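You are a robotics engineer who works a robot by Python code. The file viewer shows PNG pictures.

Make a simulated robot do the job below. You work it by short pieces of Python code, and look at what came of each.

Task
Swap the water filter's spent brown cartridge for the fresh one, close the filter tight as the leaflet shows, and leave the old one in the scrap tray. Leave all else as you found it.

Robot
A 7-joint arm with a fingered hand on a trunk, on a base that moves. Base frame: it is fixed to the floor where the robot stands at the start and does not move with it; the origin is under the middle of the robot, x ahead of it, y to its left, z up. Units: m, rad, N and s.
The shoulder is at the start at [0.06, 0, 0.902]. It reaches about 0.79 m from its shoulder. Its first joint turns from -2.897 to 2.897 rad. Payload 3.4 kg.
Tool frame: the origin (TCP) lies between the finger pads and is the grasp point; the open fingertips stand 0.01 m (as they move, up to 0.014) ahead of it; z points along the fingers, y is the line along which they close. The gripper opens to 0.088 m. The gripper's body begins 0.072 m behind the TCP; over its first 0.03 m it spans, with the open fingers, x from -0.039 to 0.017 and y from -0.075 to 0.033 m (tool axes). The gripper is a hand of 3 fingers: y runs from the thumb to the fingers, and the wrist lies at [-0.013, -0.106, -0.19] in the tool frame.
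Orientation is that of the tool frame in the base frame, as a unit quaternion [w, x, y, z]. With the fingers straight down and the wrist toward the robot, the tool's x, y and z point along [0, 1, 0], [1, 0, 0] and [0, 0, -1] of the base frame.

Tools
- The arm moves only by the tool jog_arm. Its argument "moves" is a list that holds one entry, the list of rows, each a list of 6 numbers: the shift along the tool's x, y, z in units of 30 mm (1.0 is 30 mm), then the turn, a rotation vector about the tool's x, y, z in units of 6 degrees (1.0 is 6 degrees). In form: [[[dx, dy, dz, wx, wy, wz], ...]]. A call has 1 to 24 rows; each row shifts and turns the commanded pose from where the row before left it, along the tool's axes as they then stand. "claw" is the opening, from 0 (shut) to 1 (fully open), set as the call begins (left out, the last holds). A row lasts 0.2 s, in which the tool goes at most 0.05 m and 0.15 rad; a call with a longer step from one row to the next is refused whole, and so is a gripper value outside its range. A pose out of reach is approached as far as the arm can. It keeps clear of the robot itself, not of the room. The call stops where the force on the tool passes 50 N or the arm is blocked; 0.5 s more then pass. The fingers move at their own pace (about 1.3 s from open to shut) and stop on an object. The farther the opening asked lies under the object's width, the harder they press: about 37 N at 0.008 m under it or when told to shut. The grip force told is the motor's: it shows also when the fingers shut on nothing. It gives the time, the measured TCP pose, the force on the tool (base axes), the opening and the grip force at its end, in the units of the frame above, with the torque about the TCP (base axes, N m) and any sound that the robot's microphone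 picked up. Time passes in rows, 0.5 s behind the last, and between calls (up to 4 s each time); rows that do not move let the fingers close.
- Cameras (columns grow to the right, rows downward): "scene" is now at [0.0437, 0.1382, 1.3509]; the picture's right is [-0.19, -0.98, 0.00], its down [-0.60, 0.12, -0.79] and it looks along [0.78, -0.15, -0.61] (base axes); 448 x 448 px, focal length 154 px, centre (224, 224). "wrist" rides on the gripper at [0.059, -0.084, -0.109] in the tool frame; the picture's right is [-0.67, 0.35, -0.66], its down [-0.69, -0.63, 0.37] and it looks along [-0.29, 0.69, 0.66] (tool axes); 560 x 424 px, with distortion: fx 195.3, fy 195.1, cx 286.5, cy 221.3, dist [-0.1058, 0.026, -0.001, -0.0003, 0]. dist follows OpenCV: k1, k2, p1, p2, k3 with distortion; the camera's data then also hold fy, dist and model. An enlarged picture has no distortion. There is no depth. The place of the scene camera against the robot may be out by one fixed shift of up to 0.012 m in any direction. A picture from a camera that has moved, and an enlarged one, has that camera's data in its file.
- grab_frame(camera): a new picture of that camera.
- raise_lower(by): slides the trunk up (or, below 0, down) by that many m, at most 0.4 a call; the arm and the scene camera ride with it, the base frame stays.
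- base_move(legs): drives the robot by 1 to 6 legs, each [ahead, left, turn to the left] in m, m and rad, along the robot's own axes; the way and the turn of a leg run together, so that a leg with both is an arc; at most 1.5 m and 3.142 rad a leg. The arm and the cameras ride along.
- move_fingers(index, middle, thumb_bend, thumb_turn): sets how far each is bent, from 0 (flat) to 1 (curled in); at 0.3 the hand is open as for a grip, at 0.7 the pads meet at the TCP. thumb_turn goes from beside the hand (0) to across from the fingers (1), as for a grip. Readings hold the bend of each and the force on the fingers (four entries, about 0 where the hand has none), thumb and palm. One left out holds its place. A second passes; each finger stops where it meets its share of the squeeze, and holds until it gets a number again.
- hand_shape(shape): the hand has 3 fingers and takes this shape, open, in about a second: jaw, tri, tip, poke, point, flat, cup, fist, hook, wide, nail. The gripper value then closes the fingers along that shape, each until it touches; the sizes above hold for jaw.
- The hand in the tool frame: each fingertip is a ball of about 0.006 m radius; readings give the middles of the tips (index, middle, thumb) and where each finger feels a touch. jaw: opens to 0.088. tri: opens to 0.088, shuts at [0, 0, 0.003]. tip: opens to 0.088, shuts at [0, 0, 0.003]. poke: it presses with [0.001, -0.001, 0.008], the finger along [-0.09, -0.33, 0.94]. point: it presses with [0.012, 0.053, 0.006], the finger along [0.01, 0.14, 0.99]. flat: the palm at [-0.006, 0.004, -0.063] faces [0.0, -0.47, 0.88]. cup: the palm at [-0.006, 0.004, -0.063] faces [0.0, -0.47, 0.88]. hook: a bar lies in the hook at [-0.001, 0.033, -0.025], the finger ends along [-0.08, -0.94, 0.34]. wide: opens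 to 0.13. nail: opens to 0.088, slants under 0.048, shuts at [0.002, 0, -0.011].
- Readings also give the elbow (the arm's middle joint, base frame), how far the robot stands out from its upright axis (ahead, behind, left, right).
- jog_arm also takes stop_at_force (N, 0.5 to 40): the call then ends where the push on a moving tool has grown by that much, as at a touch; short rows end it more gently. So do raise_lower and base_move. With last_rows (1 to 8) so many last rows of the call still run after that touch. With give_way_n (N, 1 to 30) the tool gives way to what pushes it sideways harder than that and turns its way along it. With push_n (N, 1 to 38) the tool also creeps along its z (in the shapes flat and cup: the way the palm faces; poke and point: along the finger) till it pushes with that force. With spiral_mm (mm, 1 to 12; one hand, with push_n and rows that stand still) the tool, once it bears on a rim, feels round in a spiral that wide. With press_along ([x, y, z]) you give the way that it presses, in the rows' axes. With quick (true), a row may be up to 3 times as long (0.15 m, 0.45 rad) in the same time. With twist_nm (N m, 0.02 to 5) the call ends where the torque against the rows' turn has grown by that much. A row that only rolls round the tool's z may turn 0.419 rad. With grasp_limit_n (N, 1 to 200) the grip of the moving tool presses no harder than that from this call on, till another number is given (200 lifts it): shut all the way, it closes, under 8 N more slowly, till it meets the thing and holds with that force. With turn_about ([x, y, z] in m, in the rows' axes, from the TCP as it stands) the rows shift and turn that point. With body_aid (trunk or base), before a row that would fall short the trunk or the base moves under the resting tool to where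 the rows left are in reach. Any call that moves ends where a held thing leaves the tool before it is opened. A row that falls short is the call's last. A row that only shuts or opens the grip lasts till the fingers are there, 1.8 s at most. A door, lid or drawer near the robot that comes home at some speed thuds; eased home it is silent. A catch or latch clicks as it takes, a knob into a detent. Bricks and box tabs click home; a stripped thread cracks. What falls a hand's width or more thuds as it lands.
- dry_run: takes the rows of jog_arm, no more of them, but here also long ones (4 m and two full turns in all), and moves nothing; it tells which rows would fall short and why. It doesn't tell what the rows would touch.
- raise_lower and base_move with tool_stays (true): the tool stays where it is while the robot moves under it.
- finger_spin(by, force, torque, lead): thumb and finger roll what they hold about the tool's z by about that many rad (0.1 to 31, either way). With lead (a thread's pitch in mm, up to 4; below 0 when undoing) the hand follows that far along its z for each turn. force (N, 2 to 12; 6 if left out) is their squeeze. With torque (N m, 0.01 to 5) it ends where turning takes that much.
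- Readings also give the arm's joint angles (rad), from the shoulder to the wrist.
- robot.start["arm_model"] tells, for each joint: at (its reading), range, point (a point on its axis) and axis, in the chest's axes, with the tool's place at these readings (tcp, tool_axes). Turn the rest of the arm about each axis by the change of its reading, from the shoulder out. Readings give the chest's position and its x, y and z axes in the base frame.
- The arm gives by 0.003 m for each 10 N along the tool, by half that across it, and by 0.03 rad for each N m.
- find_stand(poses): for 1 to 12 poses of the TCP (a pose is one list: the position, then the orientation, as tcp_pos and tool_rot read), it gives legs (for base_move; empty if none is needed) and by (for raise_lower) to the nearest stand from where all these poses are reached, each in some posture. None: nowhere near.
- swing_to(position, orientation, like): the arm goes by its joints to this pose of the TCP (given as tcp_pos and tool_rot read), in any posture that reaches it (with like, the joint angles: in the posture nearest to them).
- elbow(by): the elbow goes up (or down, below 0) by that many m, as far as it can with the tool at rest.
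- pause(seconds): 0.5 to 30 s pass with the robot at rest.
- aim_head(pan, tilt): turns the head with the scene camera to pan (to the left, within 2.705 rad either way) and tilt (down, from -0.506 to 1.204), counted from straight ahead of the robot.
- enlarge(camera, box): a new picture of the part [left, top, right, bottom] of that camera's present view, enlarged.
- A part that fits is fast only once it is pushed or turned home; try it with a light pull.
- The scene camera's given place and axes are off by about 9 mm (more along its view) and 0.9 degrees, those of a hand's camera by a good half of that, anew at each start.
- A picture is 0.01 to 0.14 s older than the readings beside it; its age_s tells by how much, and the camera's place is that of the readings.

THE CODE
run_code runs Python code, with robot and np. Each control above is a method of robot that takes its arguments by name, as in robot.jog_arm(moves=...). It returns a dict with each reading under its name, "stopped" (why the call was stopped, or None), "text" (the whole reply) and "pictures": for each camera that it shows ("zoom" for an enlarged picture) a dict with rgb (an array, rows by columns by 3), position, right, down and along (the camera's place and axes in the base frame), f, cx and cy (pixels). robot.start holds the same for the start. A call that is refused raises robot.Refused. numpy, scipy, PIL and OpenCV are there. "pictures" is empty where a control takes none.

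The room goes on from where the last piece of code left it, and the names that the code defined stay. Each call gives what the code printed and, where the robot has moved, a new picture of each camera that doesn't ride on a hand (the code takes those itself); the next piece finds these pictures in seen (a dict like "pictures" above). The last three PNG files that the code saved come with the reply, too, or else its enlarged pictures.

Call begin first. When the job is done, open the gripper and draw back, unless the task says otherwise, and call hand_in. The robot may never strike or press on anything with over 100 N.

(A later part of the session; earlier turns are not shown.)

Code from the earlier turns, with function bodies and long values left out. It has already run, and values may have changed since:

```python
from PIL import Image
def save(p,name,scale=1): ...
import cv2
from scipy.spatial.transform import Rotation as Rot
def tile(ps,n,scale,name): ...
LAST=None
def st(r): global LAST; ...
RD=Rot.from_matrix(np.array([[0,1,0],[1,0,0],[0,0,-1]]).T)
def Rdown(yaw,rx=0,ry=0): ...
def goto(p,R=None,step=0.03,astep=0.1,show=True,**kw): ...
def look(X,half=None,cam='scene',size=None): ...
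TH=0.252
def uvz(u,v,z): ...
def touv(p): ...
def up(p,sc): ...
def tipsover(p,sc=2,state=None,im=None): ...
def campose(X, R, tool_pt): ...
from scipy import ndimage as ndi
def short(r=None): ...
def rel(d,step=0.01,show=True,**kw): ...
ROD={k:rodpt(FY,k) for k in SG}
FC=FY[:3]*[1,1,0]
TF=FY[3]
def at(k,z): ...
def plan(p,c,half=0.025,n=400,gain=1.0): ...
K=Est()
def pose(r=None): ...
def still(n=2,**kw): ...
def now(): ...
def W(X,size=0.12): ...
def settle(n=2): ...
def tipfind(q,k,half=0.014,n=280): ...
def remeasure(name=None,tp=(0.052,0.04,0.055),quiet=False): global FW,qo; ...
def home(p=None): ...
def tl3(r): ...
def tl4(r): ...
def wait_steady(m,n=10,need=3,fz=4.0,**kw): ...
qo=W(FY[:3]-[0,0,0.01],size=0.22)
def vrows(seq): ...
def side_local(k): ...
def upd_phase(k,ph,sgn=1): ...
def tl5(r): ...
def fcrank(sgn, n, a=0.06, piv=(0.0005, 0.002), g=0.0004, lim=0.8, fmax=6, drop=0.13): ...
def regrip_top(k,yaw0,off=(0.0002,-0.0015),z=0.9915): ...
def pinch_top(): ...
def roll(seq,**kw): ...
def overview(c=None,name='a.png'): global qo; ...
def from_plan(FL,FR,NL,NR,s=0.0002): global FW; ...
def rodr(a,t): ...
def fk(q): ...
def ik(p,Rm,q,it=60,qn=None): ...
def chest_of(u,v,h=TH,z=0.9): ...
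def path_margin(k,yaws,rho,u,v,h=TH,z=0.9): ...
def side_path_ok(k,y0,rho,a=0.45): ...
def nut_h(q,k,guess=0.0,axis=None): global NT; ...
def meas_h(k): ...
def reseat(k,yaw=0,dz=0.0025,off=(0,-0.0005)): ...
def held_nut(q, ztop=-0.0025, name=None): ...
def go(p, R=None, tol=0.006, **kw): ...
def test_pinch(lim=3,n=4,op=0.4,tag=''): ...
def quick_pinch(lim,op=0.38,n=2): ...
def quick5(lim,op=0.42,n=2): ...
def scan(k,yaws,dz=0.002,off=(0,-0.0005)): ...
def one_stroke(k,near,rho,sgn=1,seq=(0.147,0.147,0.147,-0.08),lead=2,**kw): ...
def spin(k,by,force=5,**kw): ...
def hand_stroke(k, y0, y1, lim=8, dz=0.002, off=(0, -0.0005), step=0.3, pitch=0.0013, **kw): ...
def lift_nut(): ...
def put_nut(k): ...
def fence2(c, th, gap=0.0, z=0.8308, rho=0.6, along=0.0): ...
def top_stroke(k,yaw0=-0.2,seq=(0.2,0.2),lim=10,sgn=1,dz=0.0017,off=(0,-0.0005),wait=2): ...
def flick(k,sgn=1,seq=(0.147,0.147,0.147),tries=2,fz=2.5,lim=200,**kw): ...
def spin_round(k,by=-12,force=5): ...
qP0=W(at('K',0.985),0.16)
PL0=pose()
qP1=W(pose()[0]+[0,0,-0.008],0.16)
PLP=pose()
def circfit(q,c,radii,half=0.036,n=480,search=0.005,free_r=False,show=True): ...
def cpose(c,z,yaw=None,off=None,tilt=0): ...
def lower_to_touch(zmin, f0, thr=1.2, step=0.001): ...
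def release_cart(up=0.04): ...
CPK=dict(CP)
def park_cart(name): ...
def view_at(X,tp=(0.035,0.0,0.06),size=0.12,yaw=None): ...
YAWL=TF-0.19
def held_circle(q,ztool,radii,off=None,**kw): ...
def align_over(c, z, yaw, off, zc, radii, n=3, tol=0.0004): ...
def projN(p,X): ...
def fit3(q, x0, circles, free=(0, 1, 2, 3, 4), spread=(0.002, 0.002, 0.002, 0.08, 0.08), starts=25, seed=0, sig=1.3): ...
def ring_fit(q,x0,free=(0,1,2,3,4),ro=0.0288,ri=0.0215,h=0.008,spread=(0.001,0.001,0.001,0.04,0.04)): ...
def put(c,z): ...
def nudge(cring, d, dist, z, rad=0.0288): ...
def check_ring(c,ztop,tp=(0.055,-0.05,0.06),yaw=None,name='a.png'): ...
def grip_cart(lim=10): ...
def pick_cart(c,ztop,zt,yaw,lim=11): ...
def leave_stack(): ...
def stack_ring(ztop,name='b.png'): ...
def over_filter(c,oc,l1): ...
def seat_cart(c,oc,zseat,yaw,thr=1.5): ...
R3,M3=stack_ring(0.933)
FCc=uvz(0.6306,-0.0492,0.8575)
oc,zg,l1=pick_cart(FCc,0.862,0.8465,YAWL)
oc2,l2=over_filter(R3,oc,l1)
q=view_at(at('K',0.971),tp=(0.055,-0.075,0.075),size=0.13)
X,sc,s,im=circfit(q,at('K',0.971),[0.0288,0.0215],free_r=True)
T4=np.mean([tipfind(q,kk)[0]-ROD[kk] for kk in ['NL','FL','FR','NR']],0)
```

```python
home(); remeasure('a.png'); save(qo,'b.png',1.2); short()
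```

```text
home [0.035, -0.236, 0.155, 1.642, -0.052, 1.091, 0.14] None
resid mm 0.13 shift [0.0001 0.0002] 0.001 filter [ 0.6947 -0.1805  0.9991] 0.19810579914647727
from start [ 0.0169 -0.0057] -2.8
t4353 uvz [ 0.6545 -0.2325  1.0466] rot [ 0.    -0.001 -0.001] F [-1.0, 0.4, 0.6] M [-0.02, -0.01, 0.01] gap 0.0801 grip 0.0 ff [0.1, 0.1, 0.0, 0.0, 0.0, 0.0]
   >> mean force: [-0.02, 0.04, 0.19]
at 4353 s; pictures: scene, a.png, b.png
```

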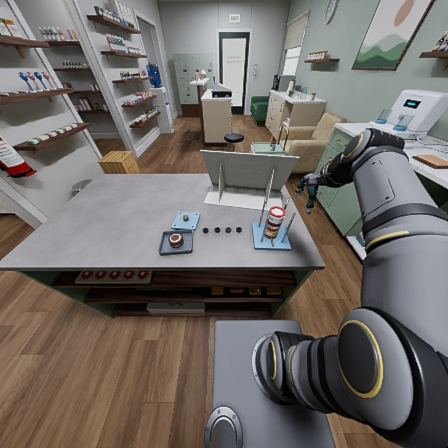

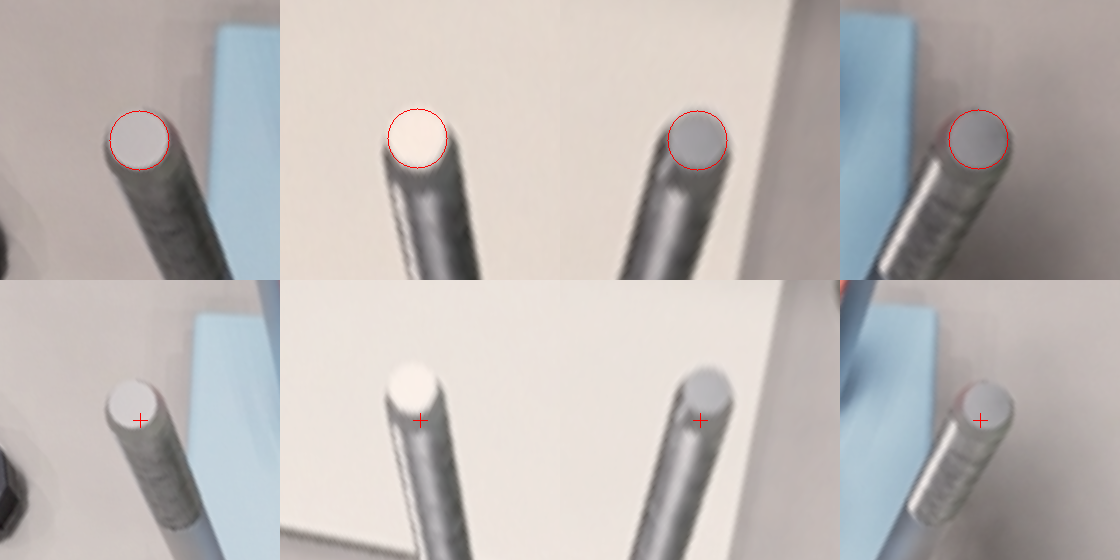

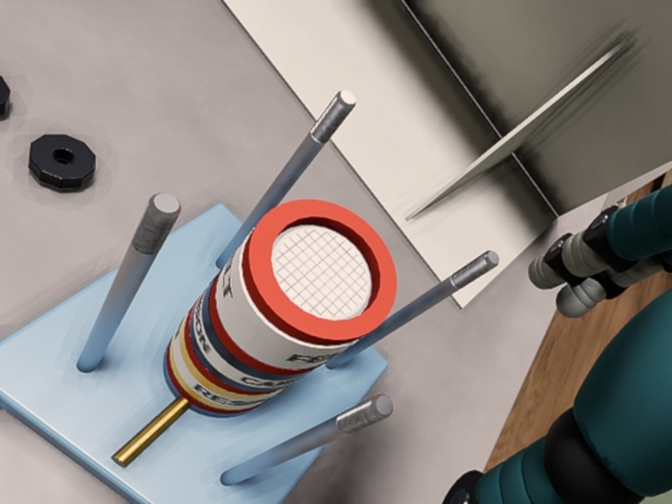

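```python
print(touv(PLP[0]),touv(PL0[0]))
R=Rdown(TH)
go(uvz(0.66,-0.2,1.06),R); go(uvz(0.68,-0.03,1.05),R); go(uvz(0.70,0.06,0.94),R)
KP=uvz(0.793,0.199,0.85)
p=campose(KP,R,(0.04,0.03,0.055)); print(touv(p)); go(p,R); now(); settle(1)
qK=W(KP-[0,0,0.01],0.17); save(qK,'a.png',1.2)
Image.fromarray(plan(qK,uvz(0.793,0.199,0.834),half=0.08,n=800)['rgb']).save('b.png')
tile([qP0,qP1],2,1,'c.png')
```

```text
[0.7932 0.1979 0.8434] [ 0.6963 -0.1801  0.9934]
[0.763 0.159 0.905]
at 4363 s; pictures: scene, a.png, b.png, c.png
```

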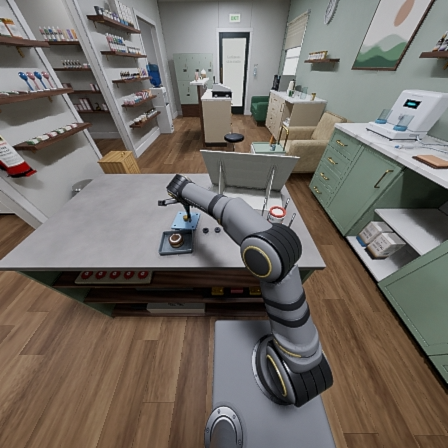

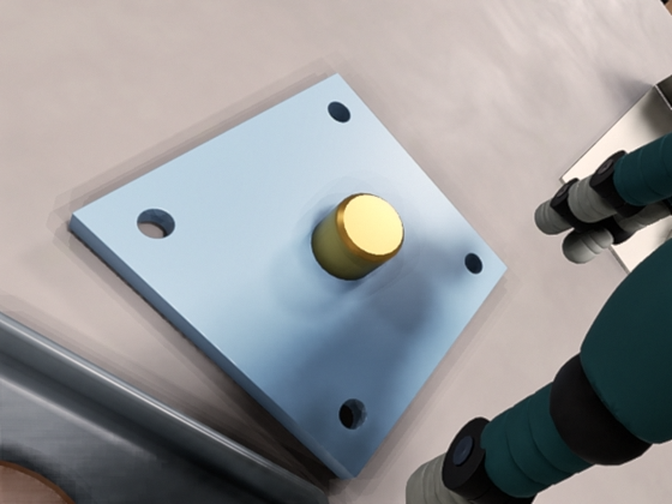

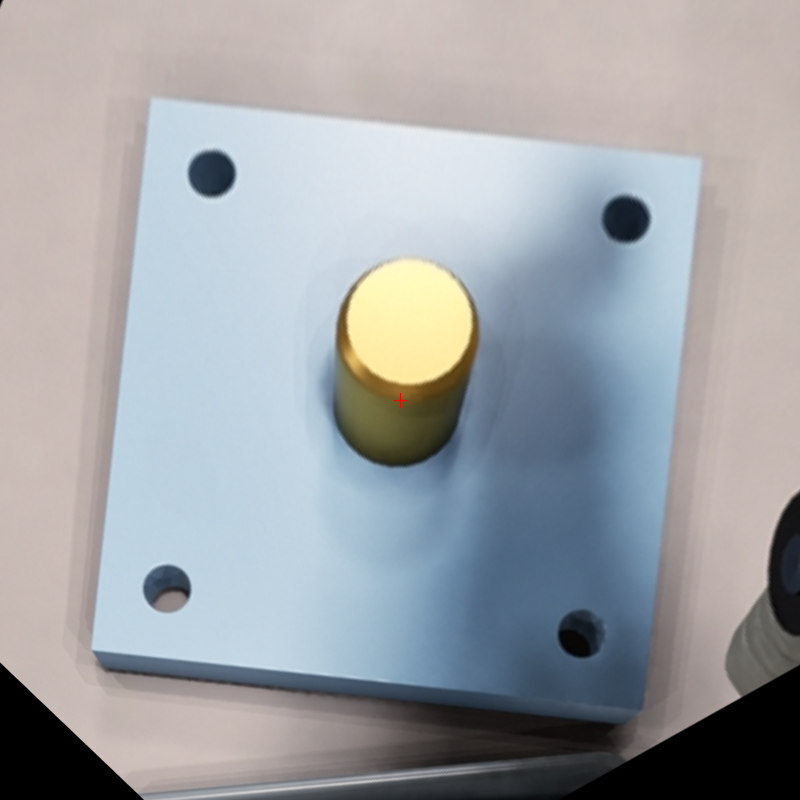

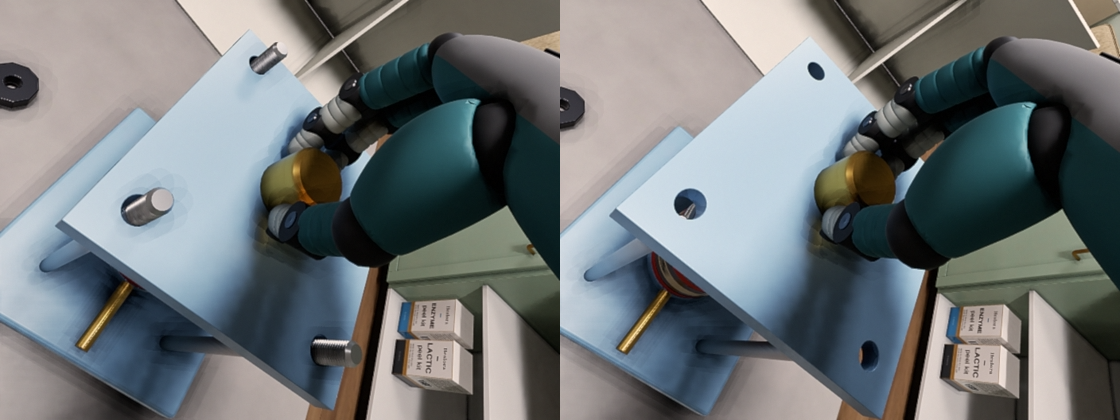

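```python
from scipy.optimize import minimize
def platefit(q,c,R,free=(0,1,2,5),holes=((1,1),(1,-1),(-1,1),(-1,-1)),spread=(0.0015,0.0015,0.002,0.02,0.02,0.03),rh=0.0047,starts=200,sig=1.0,edges=True):
    # c: centre of the plate's top face; R: its axes (x far, y left, z up) in the base frame
    g=ndi.gaussian_filter(np.log(np.asarray(q['rgb']).astype(float)+20),(sig,sig,0)); gy,gx=np.gradient(g,axis=(0,1)); ts=np.linspace(0,2*np.pi,40,endpoint=False)
    sp=np.array(spread); free=list(free)
    def full(y): x=np.zeros(6); x[free]=y*sp[free]; return x
    def pts(x):
        Rr=R*Rot.from_rotvec(x[3:]); return [projN(q,c+x[:3]+Rr.apply(np.c_[0.042*a+rh*np.cos(ts),0.042*b+rh*np.sin(ts),0*ts])) for a,b in holes]
    def score(y):
        tot=0
        for P in pts(full(y)):
            T=np.roll(P,-1,0)-np.roll(P,1,0); T/=np.linalg.norm(T,axis=1)[:,None]
            ax=np.stack([ndi.map_coordinates(gx[...,j],[P[:,1],P[:,0]],order=1) for j in range(3)]); ay=np.stack([ndi.map_coordinates(gy[...,j],[P[:,1],P[:,0]],order=1) for j in range(3)])
            rad=np.sqrt(((ax*T[:,1]-ay*T[:,0])**2).sum(0)); tan=np.sqrt(((ax*T[:,0]+ay*T[:,1])**2).sum(0))
            tot+=np.sqrt(np.clip(rad-2*tan,0,0.3)).mean()
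        return -tot
    rng=np.random.default_rng(0); C=np.vstack([np.zeros(len(free)),rng.normal(size=(starts,len(free)))*0.7]); C=C[np.argsort([score(c_) for c_ in C])[:4]]
    best=min((minimize(score,c_,method='Nelder-Mead',options={'initial_simplex':c_+np.vstack([np.zeros(len(c_)),0.25*np.eye(len(c_))]),'xatol':0.005,'fatol':1e-5}) for c_ in C),key=lambda r:r.fun)
    x=full(best.x); im=np.ascontiguousarray(up(q,2))
    for P in pts(x):
        for u_,v_ in P[::2]: cv2.circle(im,(int(round((u_+0.5)*2-0.5)),int(round((v_+0.5)*2-0.5))),1,(0,255,0),-1)
    Rr=R*Rot.from_rotvec(x[3:]); cc=c+x[:3]
    sq=projN(q,cc+Rr.apply(np.array([[1,1,0],[1,-1,0],[-1,-1,0],[-1,1,0]])*0.056)); cv2.polylines(im,[((sq+0.5)*2-0.5).round().astype(np.int32)],True,(255,0,0),1)
    print('plate',touv(cc),'rotvec',Rr.as_rotvec().round(4),'score %.2f'%-best.fun); return cc,Rr,im
cP,RP,im=platefit(qK,uvz(0.7923,0.1997,0.833),Rot.from_euler('z',0.144)); Image.fromarray(im).save('a.png')
# the same in the old picture on the filter
c1,R1,im=platefit(qP1,qP1['t']+[0,0,-0.0125],Rot.from_euler('z',0.198),free=(0,1,2,3,4,5),holes=((1,1),(-1,1),(-1,-1)),starts=800); Image.fromarray(im).save('b.png'); print(qP1['R'].inv().apply(c1-qP1['t']))
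```

```text
plate [0.7933 0.1996 0.8319] rotvec [0.     0.     0.1432] score 2.09
plate [ 0.696  -0.1794  1.0105] rotvec [-0.0038 -0.0067  0.1459] score 1.49
[ 0.0007 -0.0003  0.0129]
at 4363 s; pictures: a.png, b.png
```

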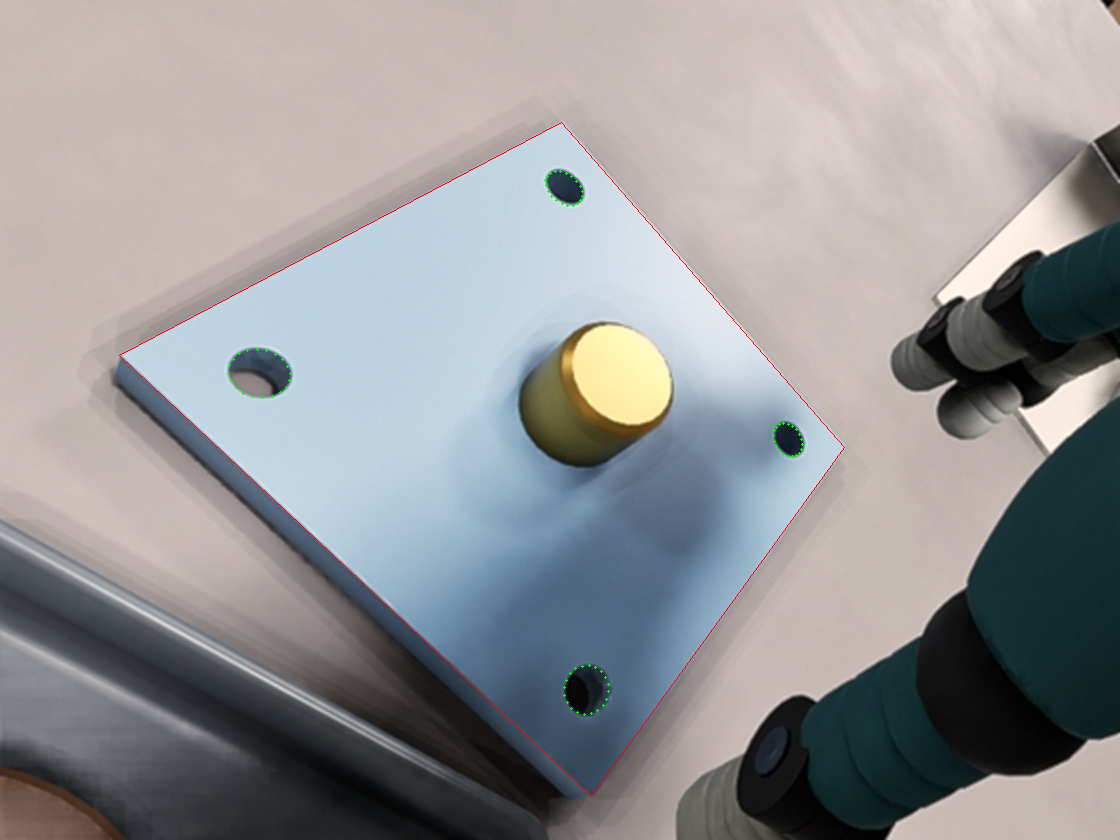

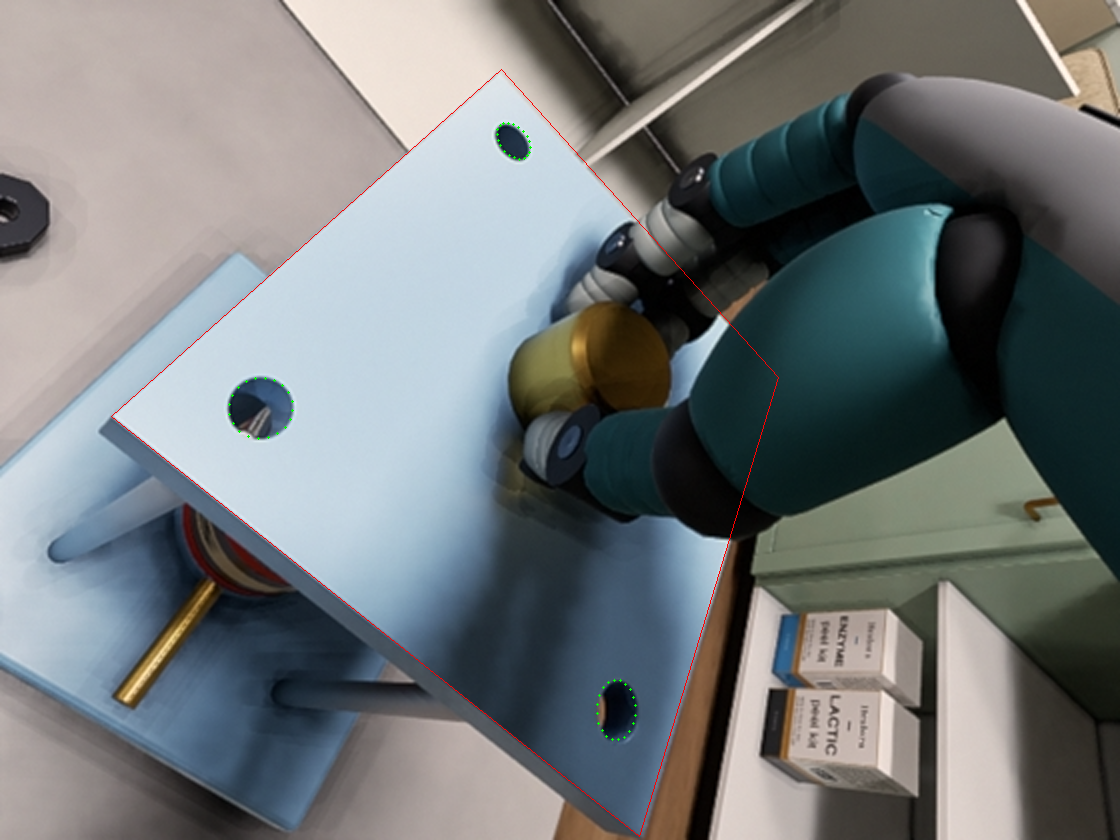

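```python
r=st(robot.hand_shape(shape='tri')); still(3,claw=0.5)
R=Rdown(0.1432+0.025); p=cP+[0,0,0.0125]-R.apply([0.0005,-0.0008,0])
go(p+[0,0,0.04],R); now(); r=go(p,R,step=0.005,stop_at_force=3); now(); settle(1); short()
q=W(cP,0.17); c2,R2,im=platefit(q,cP,RP,holes=((1,1),(-1,1),(-1,-1))); print(q['R'].inv().apply(c2-q['t'])); Image.fromarray(tipsover(q,2,im=im)).save('a.png')
```

```text
t4372 uvz [0.7943 0.1983 0.8441] rot [-0.002 -0.     0.085] F [-0.6, 0.3, -0.4] M [0.04, 0.01, 0.02] gap 0.043 grip 0.1 ff [0.1, 0.0, 0.0, 0.0, 0.0, 0.0]
   >> mean force: [-0.13, 0.14, -0.08]
plate [0.7934 0.1996 0.8337] rotvec [0.     0.     0.1488] score 1.64
[ 0.0012 -0.001   0.0103]
at 4372 s; pictures: scene, a.png
```

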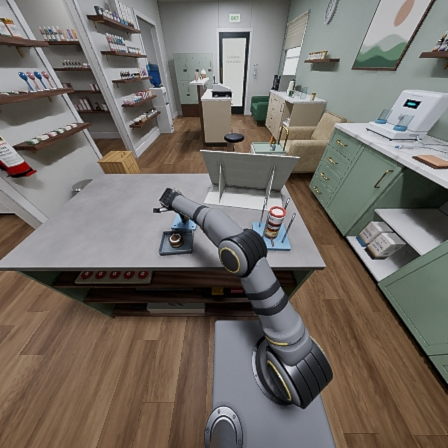

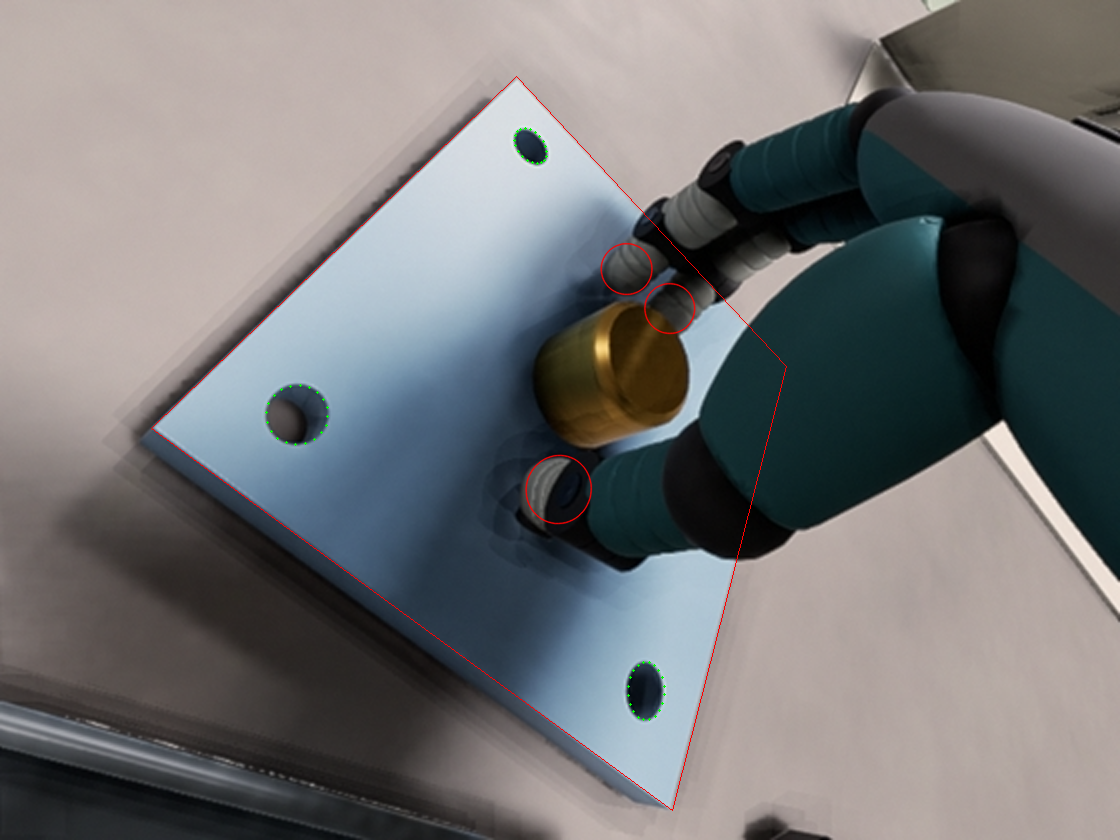

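```python
rel(pose()[1].apply([0.0005,0,-0.001]),show=False); now()
K.fixedgrip=False
tl4(still(2,claw=0,grasp_limit_n=7)); tl4(still(2,claw=0,grasp_limit_n=14))
for i in range(3): tl4(rel([0,0,0.006],step=0.003,show=False))
rel([0,0,0.025],show=False); now(); tl4(LAST)
def inhand(name='a.png',guess=None):
    global PT,PR
    q=W(pose()[0]-[0,0,0.012],0.17)
    c,Rr=(q['t']+q['R'].apply(PT),q['R']*PR)
    c2,R2,im=platefit(q,c,Rr,free=(0,1,2,3,4,5),holes=((1,1),(-1,1),(-1,-1)),starts=800)
    PT=q['R'].inv().apply(c2-q['t']); PR=q['R'].inv()*R2
    print('in tool',(PT*1000).round(1),'rel',np.degrees((RD*PR).as_rotvec()).round(2)); Image.fromarray(im).save(name); return q
PT=np.array([0.0007,-0.0005,0.012]); PR=RD.inv()*Rot.from_euler('z',-0.03)
q=inhand()
```

```text
Ft [-0.2  0.1 -0.1] Mz 0.01 grip 7.3 [4.4, 2.9, 6.8] tips [[8.0, 14.0, 3.0], [-0.0, -18.0, 2.0]] touch [[6.0, 12.0, 3.0], [-5.0, 12.0, 4.0], [0.0, -13.0, 2.0]]  
Ft [-0.2  0.1  0.1] Mz 0.04 grip 14.2 [7.1, 5.4, 12.7] tips [[8.0, 14.0, 5.0], [-0.0, -18.0, 3.0]] touch [[6.0, 12.0, 4.0], [-6.0, 11.0, 3.0], [0.0, -13.0, 2.0]]  
Ft [-1.   0.4  3.7] Mz -0.01 grip 14.0 [6.9, 5.6, 12.3] tips [[8.0, 14.0, 5.0], [-0.0, -18.0, 3.0]] touch [[6.0, 12.0, 4.0], [-6.0, 11.0, 3.0], [0.0, -13.0, 2.0]]  
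Ft [-0.5 -0.3  3.6] Mz -0.01 grip 14.2 [7.0, 5.7, 12.4] tips [[8.0, 14.0, 5.0], [-0.0, -18.0, 3.0]] touch [[6.0, 13.0, 4.0], [-6.0, 11.0, 3.0], [0.0, -13.0, 2.0]]  
Ft [ 0.6 -0.9  3.5] Mz -0.03 grip 13.7 [6.9, 5.6, 12.4] tips [[8.0, 14.0, 5.0], [-0.0, -18.0, 3.0]] touch [[6.0, 12.0, 3.0], [-7.0, 11.0, 3.0], [0.0, -13.0, 2.0]]  
Ft [ 0.2 -0.2  3.7] Mz 0.01 grip 14.2 [7.2, 5.4, 12.6] tips [[8.0, 14.0, 5.0], [-0.0, -18.0, 3.0]] touch [[5.0, 11.0, 3.0], [-6.0, 11.0, 3.0], [-0.0, -13.0, 1.0]]  
plate [0.7932 0.1993 0.8764] rotvec [-0.0021  0.0199  0.1396] score 1.63
in tool [ 0.7 -1.2 10.8] rel [-0.03  1.33 -1.51]
at 4379 s; pictures: scene, a.png
```

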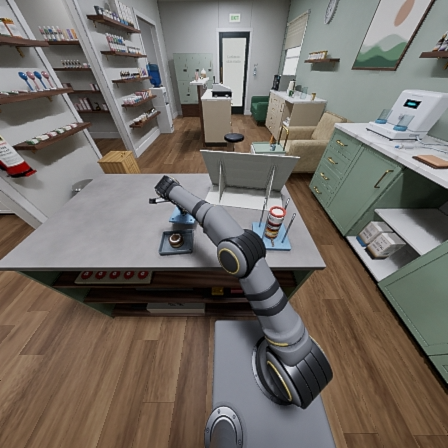

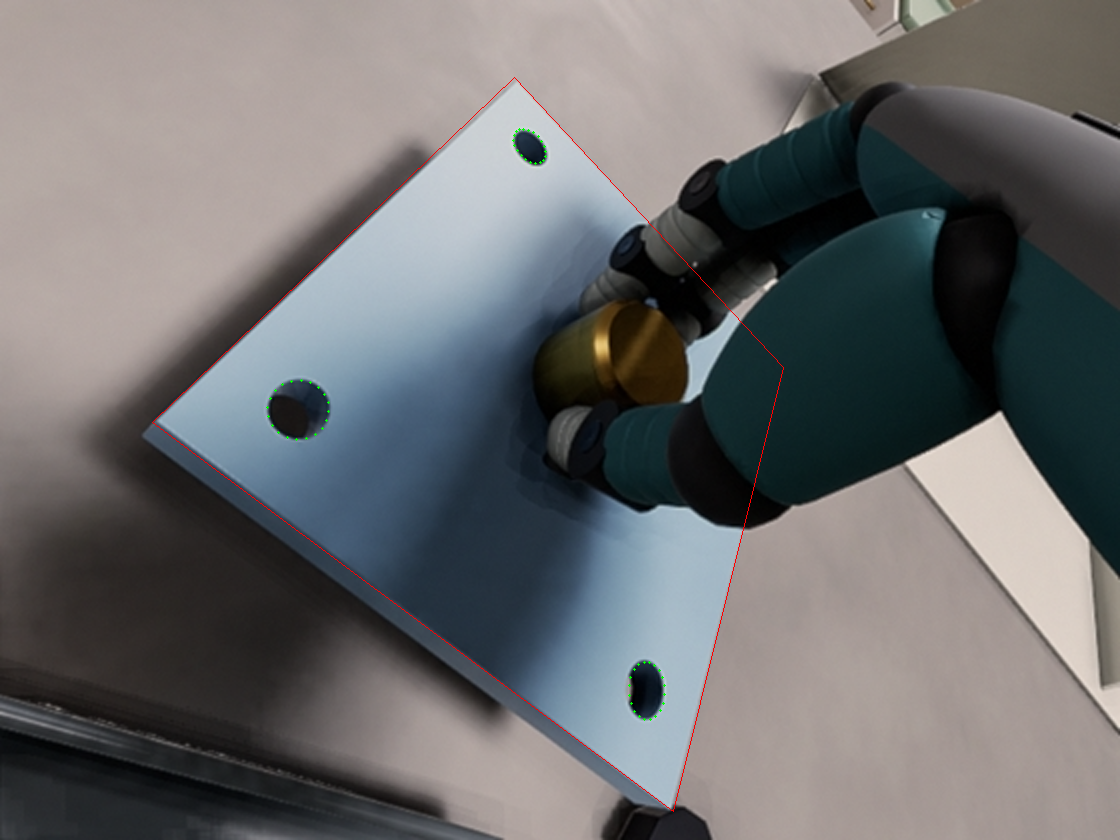

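```python
R=pose()[1]
go(uvz(0.70,0.06,0.945),R,step=0.015); go(uvz(0.68,-0.03,1.05),R,step=0.015); tl4(LAST)
def plate_pose(z,du=0,dv=0,dyaw=0,level=0.0):
    Rt=Rot.from_euler('z',TF+dyaw)*PR.inv()
    if level<1:
        yaw=TF+dyaw-(RD*PR).as_rotvec()[2]; Rf=Rdown(yaw); Rt=Rf*Rot.from_rotvec(level*(Rf.inv()*Rt).as_rotvec())
    return FC+[0,0,z]+uvz(du,dv,0)-Rt.apply(PT),Rt
p,R=plate_pose(1.038); go(p,R,step=0.015); now(); p,R=plate_pose(1.022); go(p,R,step=0.005); now(); settle(1); short()
q=inhand()
```

```text
Ft [-0.1 -0.7  3.1] Mz -0.03 grip 13.8 [9.5, 6.5, 13.2] tips [[7.0, 14.0, 3.0], [-0.0, -18.0, 3.0]] touch [[5.0, 11.0, 3.0], [-5.0, 10.0, 3.0], [1.0, -14.0, 2.0]]  
t4392 uvz [ 0.6966 -0.1812  1.0317] rot [0.001 0.001 0.029] F [0.3, -0.2, -3.8] M [-0.02, -0.02, 0.01] gap 0.0167 grip 14.4 ff [8.8, 7.2, 0.1, 0.0, 13.3, 0.0]
   >> mean force: [-0.16, 0.05, -3.58]
   >> touch: [[0.0071, 0.0106, 0.0034], [-0.0045, 0.0109, 0.0027], [0.0009, -0.0145, 0.0034]]
plate [ 0.696  -0.1806  1.0186] rotvec [-0.0346 -0.0235  0.1595] score 1.55
in tool [ 0.6 -0.6 13.1] rel [-2.16 -1.15 -3.63]
at 4392 s; pictures: scene, a.png
```

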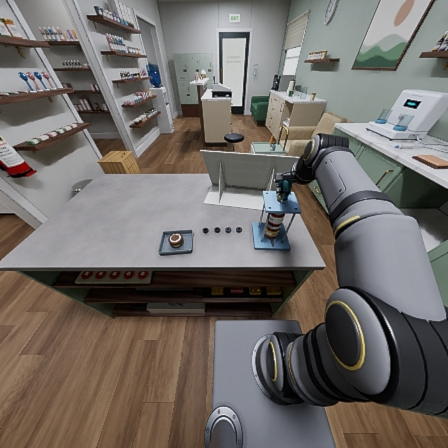

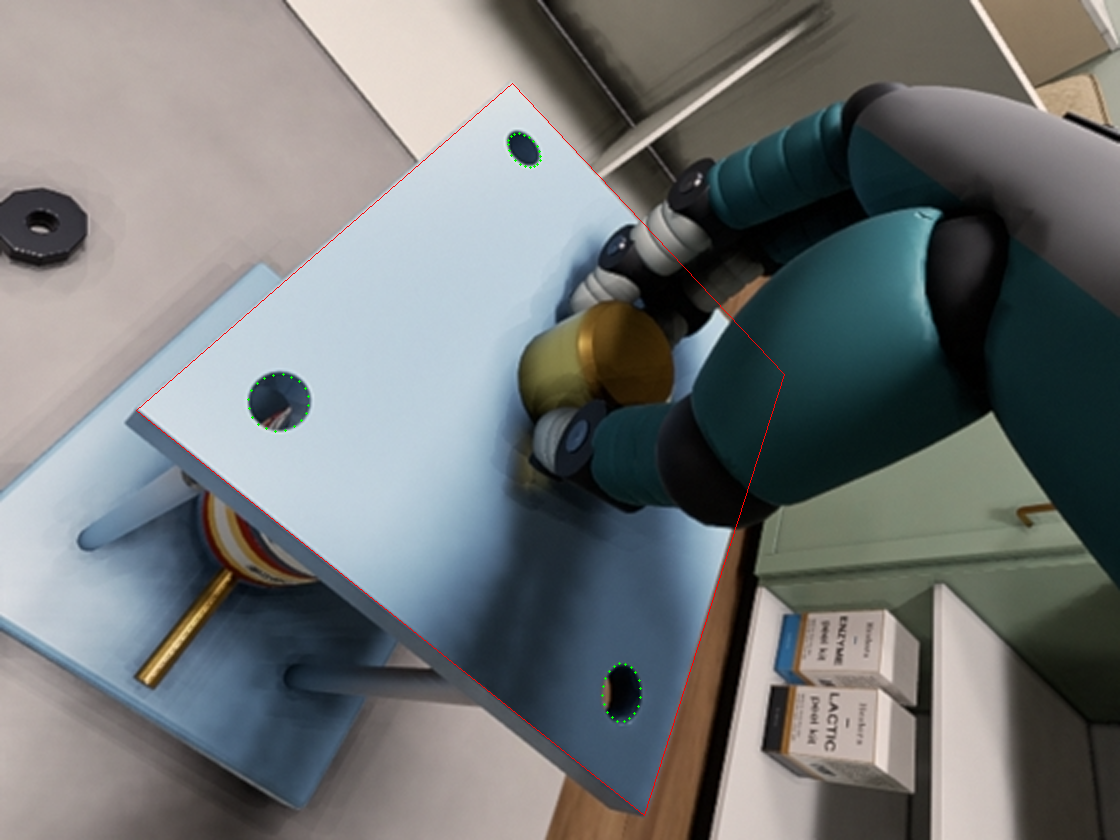

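```python
p,R=plate_pose(1.019,level=0.7); go(p,R,step=0.005); now(); tl4(LAST)
q=inhand('a.png'); now(); tl4(LAST); q=inhand('b.png'); print(touv(FC),TF)
```

```text
Ft [-0.1  0.3  3.8] Mz -0.03 grip 13.5 [8.7, 7.3, 13.2] tips [[8.0, 14.0, 3.0], [0.0, -17.0, 3.0]] touch [[6.0, 12.0, 3.0], [-5.0, 11.0, 3.0], [1.0, -14.0, 2.0]]  
plate [ 0.6948 -0.1804  1.0191] rotvec [-0.0095 -0.0066  0.1969] score 1.49
in tool [ 0.7 -0.6 13. ] rel [-2.1  -1.11 -3.7 ]
Ft [-0.  -0.1  3.9] Mz -0.01 grip 14.2 [8.6, 7.2, 13.2] tips [[8.0, 14.0, 3.0], [0.0, -17.0, 3.0]] touch [[7.0, 10.0, 3.0], [-4.0, 12.0, 3.0], [2.0, -14.0, 3.0]]  
plate [ 0.6948 -0.1804  1.019 ] rotvec [-0.0079 -0.0057  0.1977] score 1.49
in tool [ 0.6 -0.6 13.1] rel [-2.   -1.07 -3.66]
[ 0.6947 -0.1805  0.    ] 0.19810579914647727
at 4393 s; pictures: scene, a.png, b.png
```

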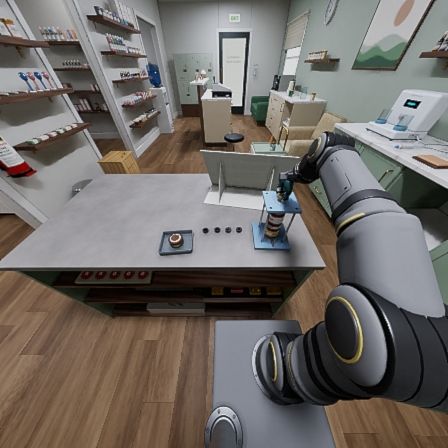

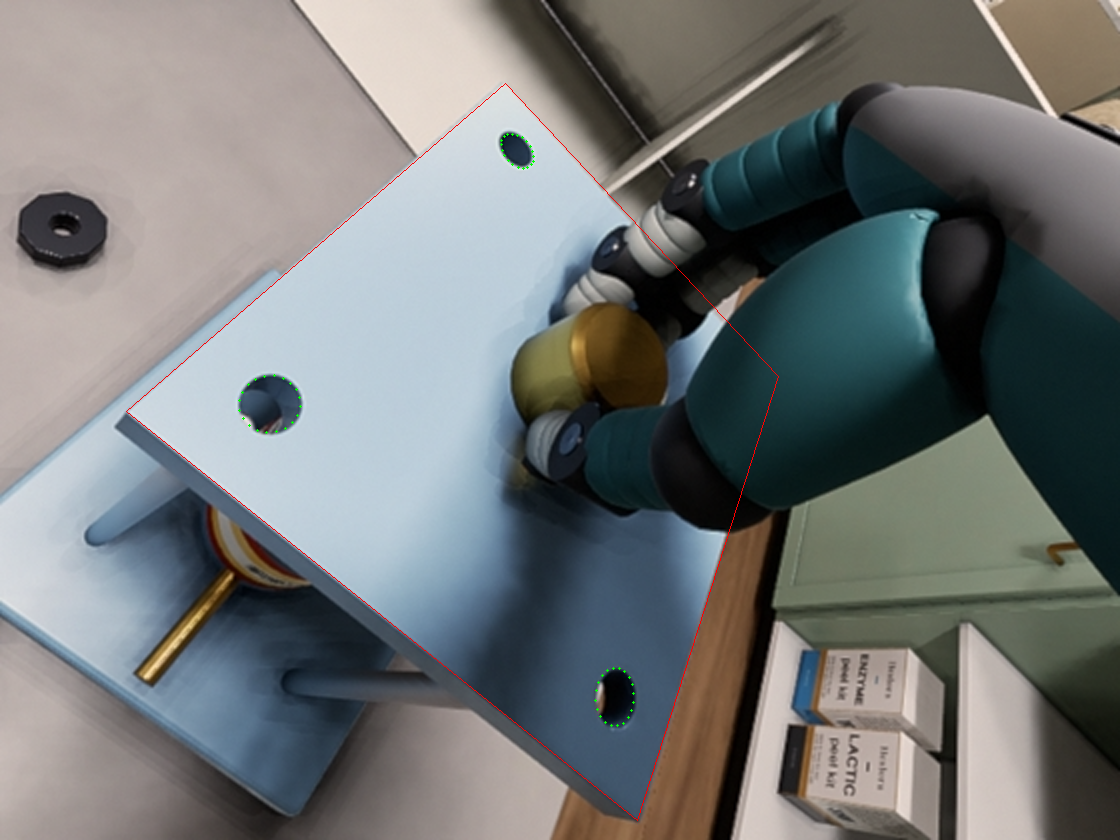

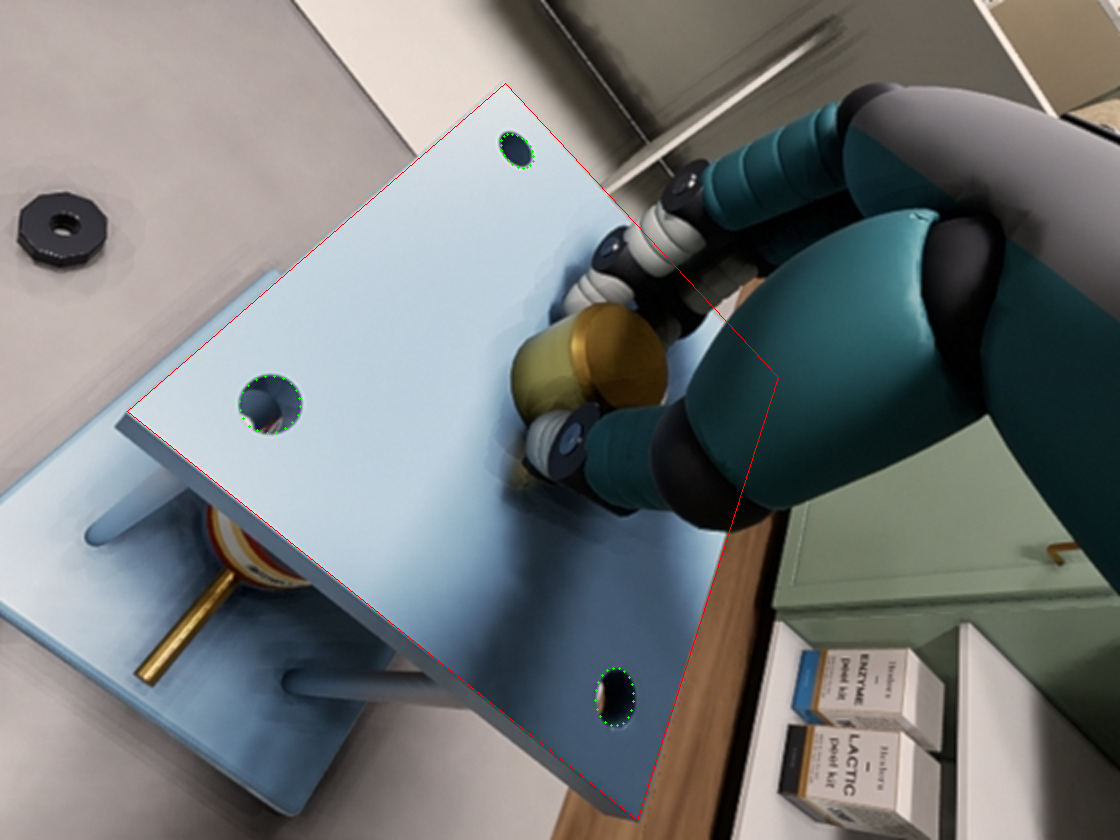

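```python
p,R=plate_pose(1.0105,level=0.7); go(p,R,step=0.003); now(); q0=inhand('a.png')
p,R=plate_pose(0.999,level=0.7); r=goto(p,R,step=0.001,stop_at_force=1.8,show=False); short(r); tl4(r)
q=inhand('b.png'); save(q,'c.png',1.6)
```

```text
plate [ 0.6948 -0.1805  1.0106] rotvec [-0.014  -0.0135  0.199 ] score 1.44
in tool [ 0.6 -0.5 13. ] rel [-2.3  -1.41 -3.6 ]
t4398 uvz [ 0.6955 -0.1815  1.012 ] rot [ 0.016  0.028 -0.009] F [1.0, -0.5, -3.5] M [0.02, -0.06, -0.02] gap 0.0166 grip 13.9 ff [9.3, 7.3, 0.0, 0.0, 13.1, 0.0]
   >> touch: [[0.0069, 0.011, 0.0025], [-0.0052, 0.0111, 0.0039], [0.0009, -0.0133, 0.0025]]
Ft [-0.8  0.9  3.5] Mz -0.02 grip 13.9 [9.3, 7.3, 13.1] tips [[8.0, 14.0, 3.0], [0.0, -17.0, 3.0]] touch [[7.0, 11.0, 2.0], [-5.0, 11.0, 4.0], [1.0, -13.0, 2.0]]  
plate [ 0.6945 -0.1799  0.9999] rotvec [ 0.0031 -0.0151  0.1941] score 1.46
in tool [ 1.2 -0.7 12.1] rel [-1.54 -1.87 -3.82]
at 4398 s; pictures: scene, a.png, b.png, c.png
```

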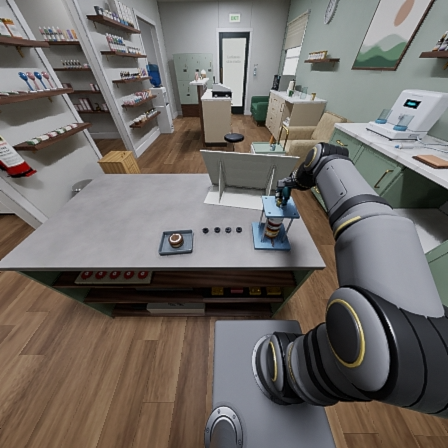

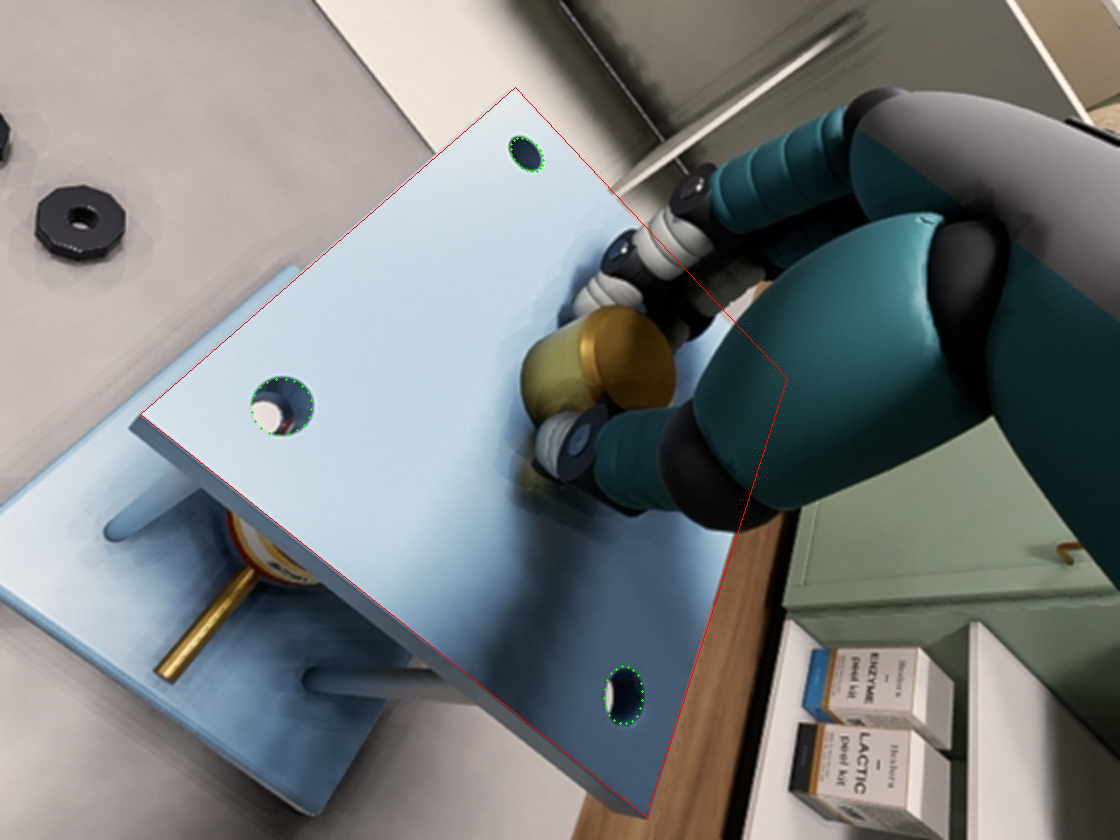

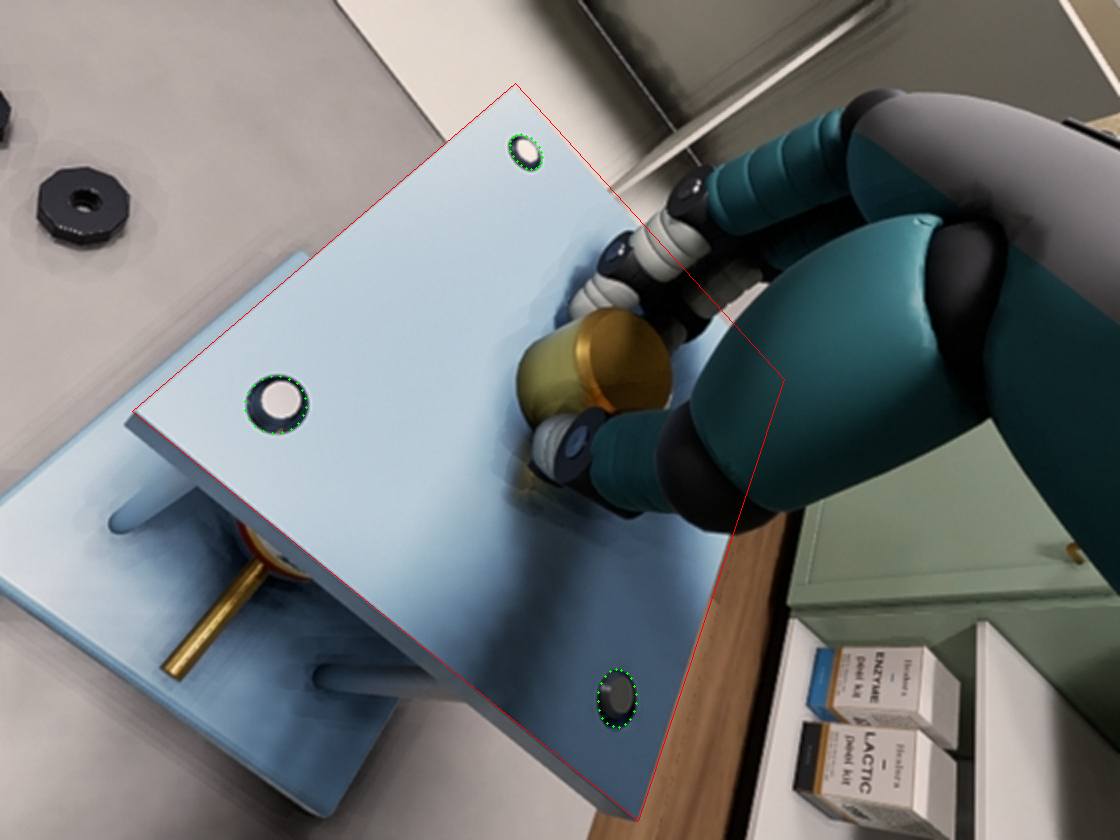

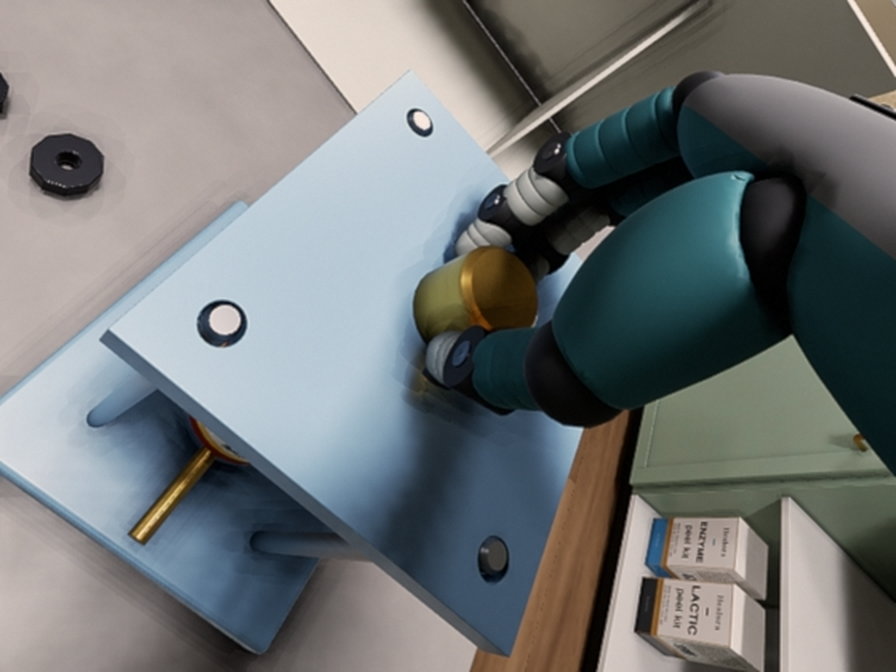

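```python
t,R=pose(); r=goto(t+uvz(0.0002,-0.0004,-0.012),R,step=0.001,stop_at_force=2.0,show=False); short(r); tl4(r)
q=inhand('a.png')
t,R=pose(); r=goto(t+uvz(0,0,-0.008),R,step=0.0005,stop_at_force=2.0,show=False); short(r); tl4(r)
q=inhand('b.png')
```

```text
t4401 uvz [ 0.6957 -0.1819  1.    ] rot [ 0.016  0.028 -0.009] F [1.6, 1.1, -3.7] M [-0.02, 0.01, -0.01] gap 0.0163 grip 13.5 ff [9.5, 7.2, 0.1, 0.0, 13.3, 0.1]
   >> touch: [[0.0072, 0.0106, 0.0033], [-0.0029, 0.0111, 0.004], [0.0015, -0.013, 0.003]]
Ft [0.5 1.9 3.7] Mz -0.01 grip 13.5 [9.5, 7.2, 13.3] tips [[8.0, 14.0, 3.0], [0.0, -17.0, 3.0]] touch [[7.0, 11.0, 3.0], [-3.0, 11.0, 4.0], [2.0, -13.0, 3.0]]  
plate [ 0.6945 -0.1802  0.9873] rotvec [-0.0018  0.0082  0.1979] score 1.03
in tool [ 1.3 -1.  12.7] rel [-1.65 -0.51 -3.62]
t4404 uvz [ 0.6943 -0.1823  0.996 ] rot [ 0.017  0.032 -0.012] F [0.6, 0.0, -1.4] M [0.05, -0.05, -0.05] gap 0.0163 grip 13.8 ff [9.6, 7.2, 0.1, 0.0, 13.5, 0.0]
   >> touch: [[0.0075, 0.0107, 0.0032], [-0.0047, 0.0117, 0.0039], [0.0008, -0.0134, 0.0033]]
   >> stopped in row 12: the force on the tool changed by as much as was asked; the commanded pose now lies on the row's line, as far along as the tool got
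Ft [-0.2  0.6  1.4] Mz -0.05 grip 13.8 [9.6, 7.2, 13.5] tips [[8.0, 14.0, 3.0], [0.0, -17.0, 3.0]] touch [[8.0, 11.0, 3.0], [-5.0, 12.0, 4.0], [1.0, -13.0, 3.0]] stopped in row 12: the force on the tool changed by as much as was asked; the commanded pose now lies on the row's line, as far along as the tool got 
plate [ 0.6931 -0.1808  0.9831] rotvec [0.009  0.0093 0.1974] score 1.00
in tool [ 1.1 -0.9 12.9] rel [-1.23 -0.58 -3.8 ]
at 4404 s; pictures: scene, a.png, b.png
```

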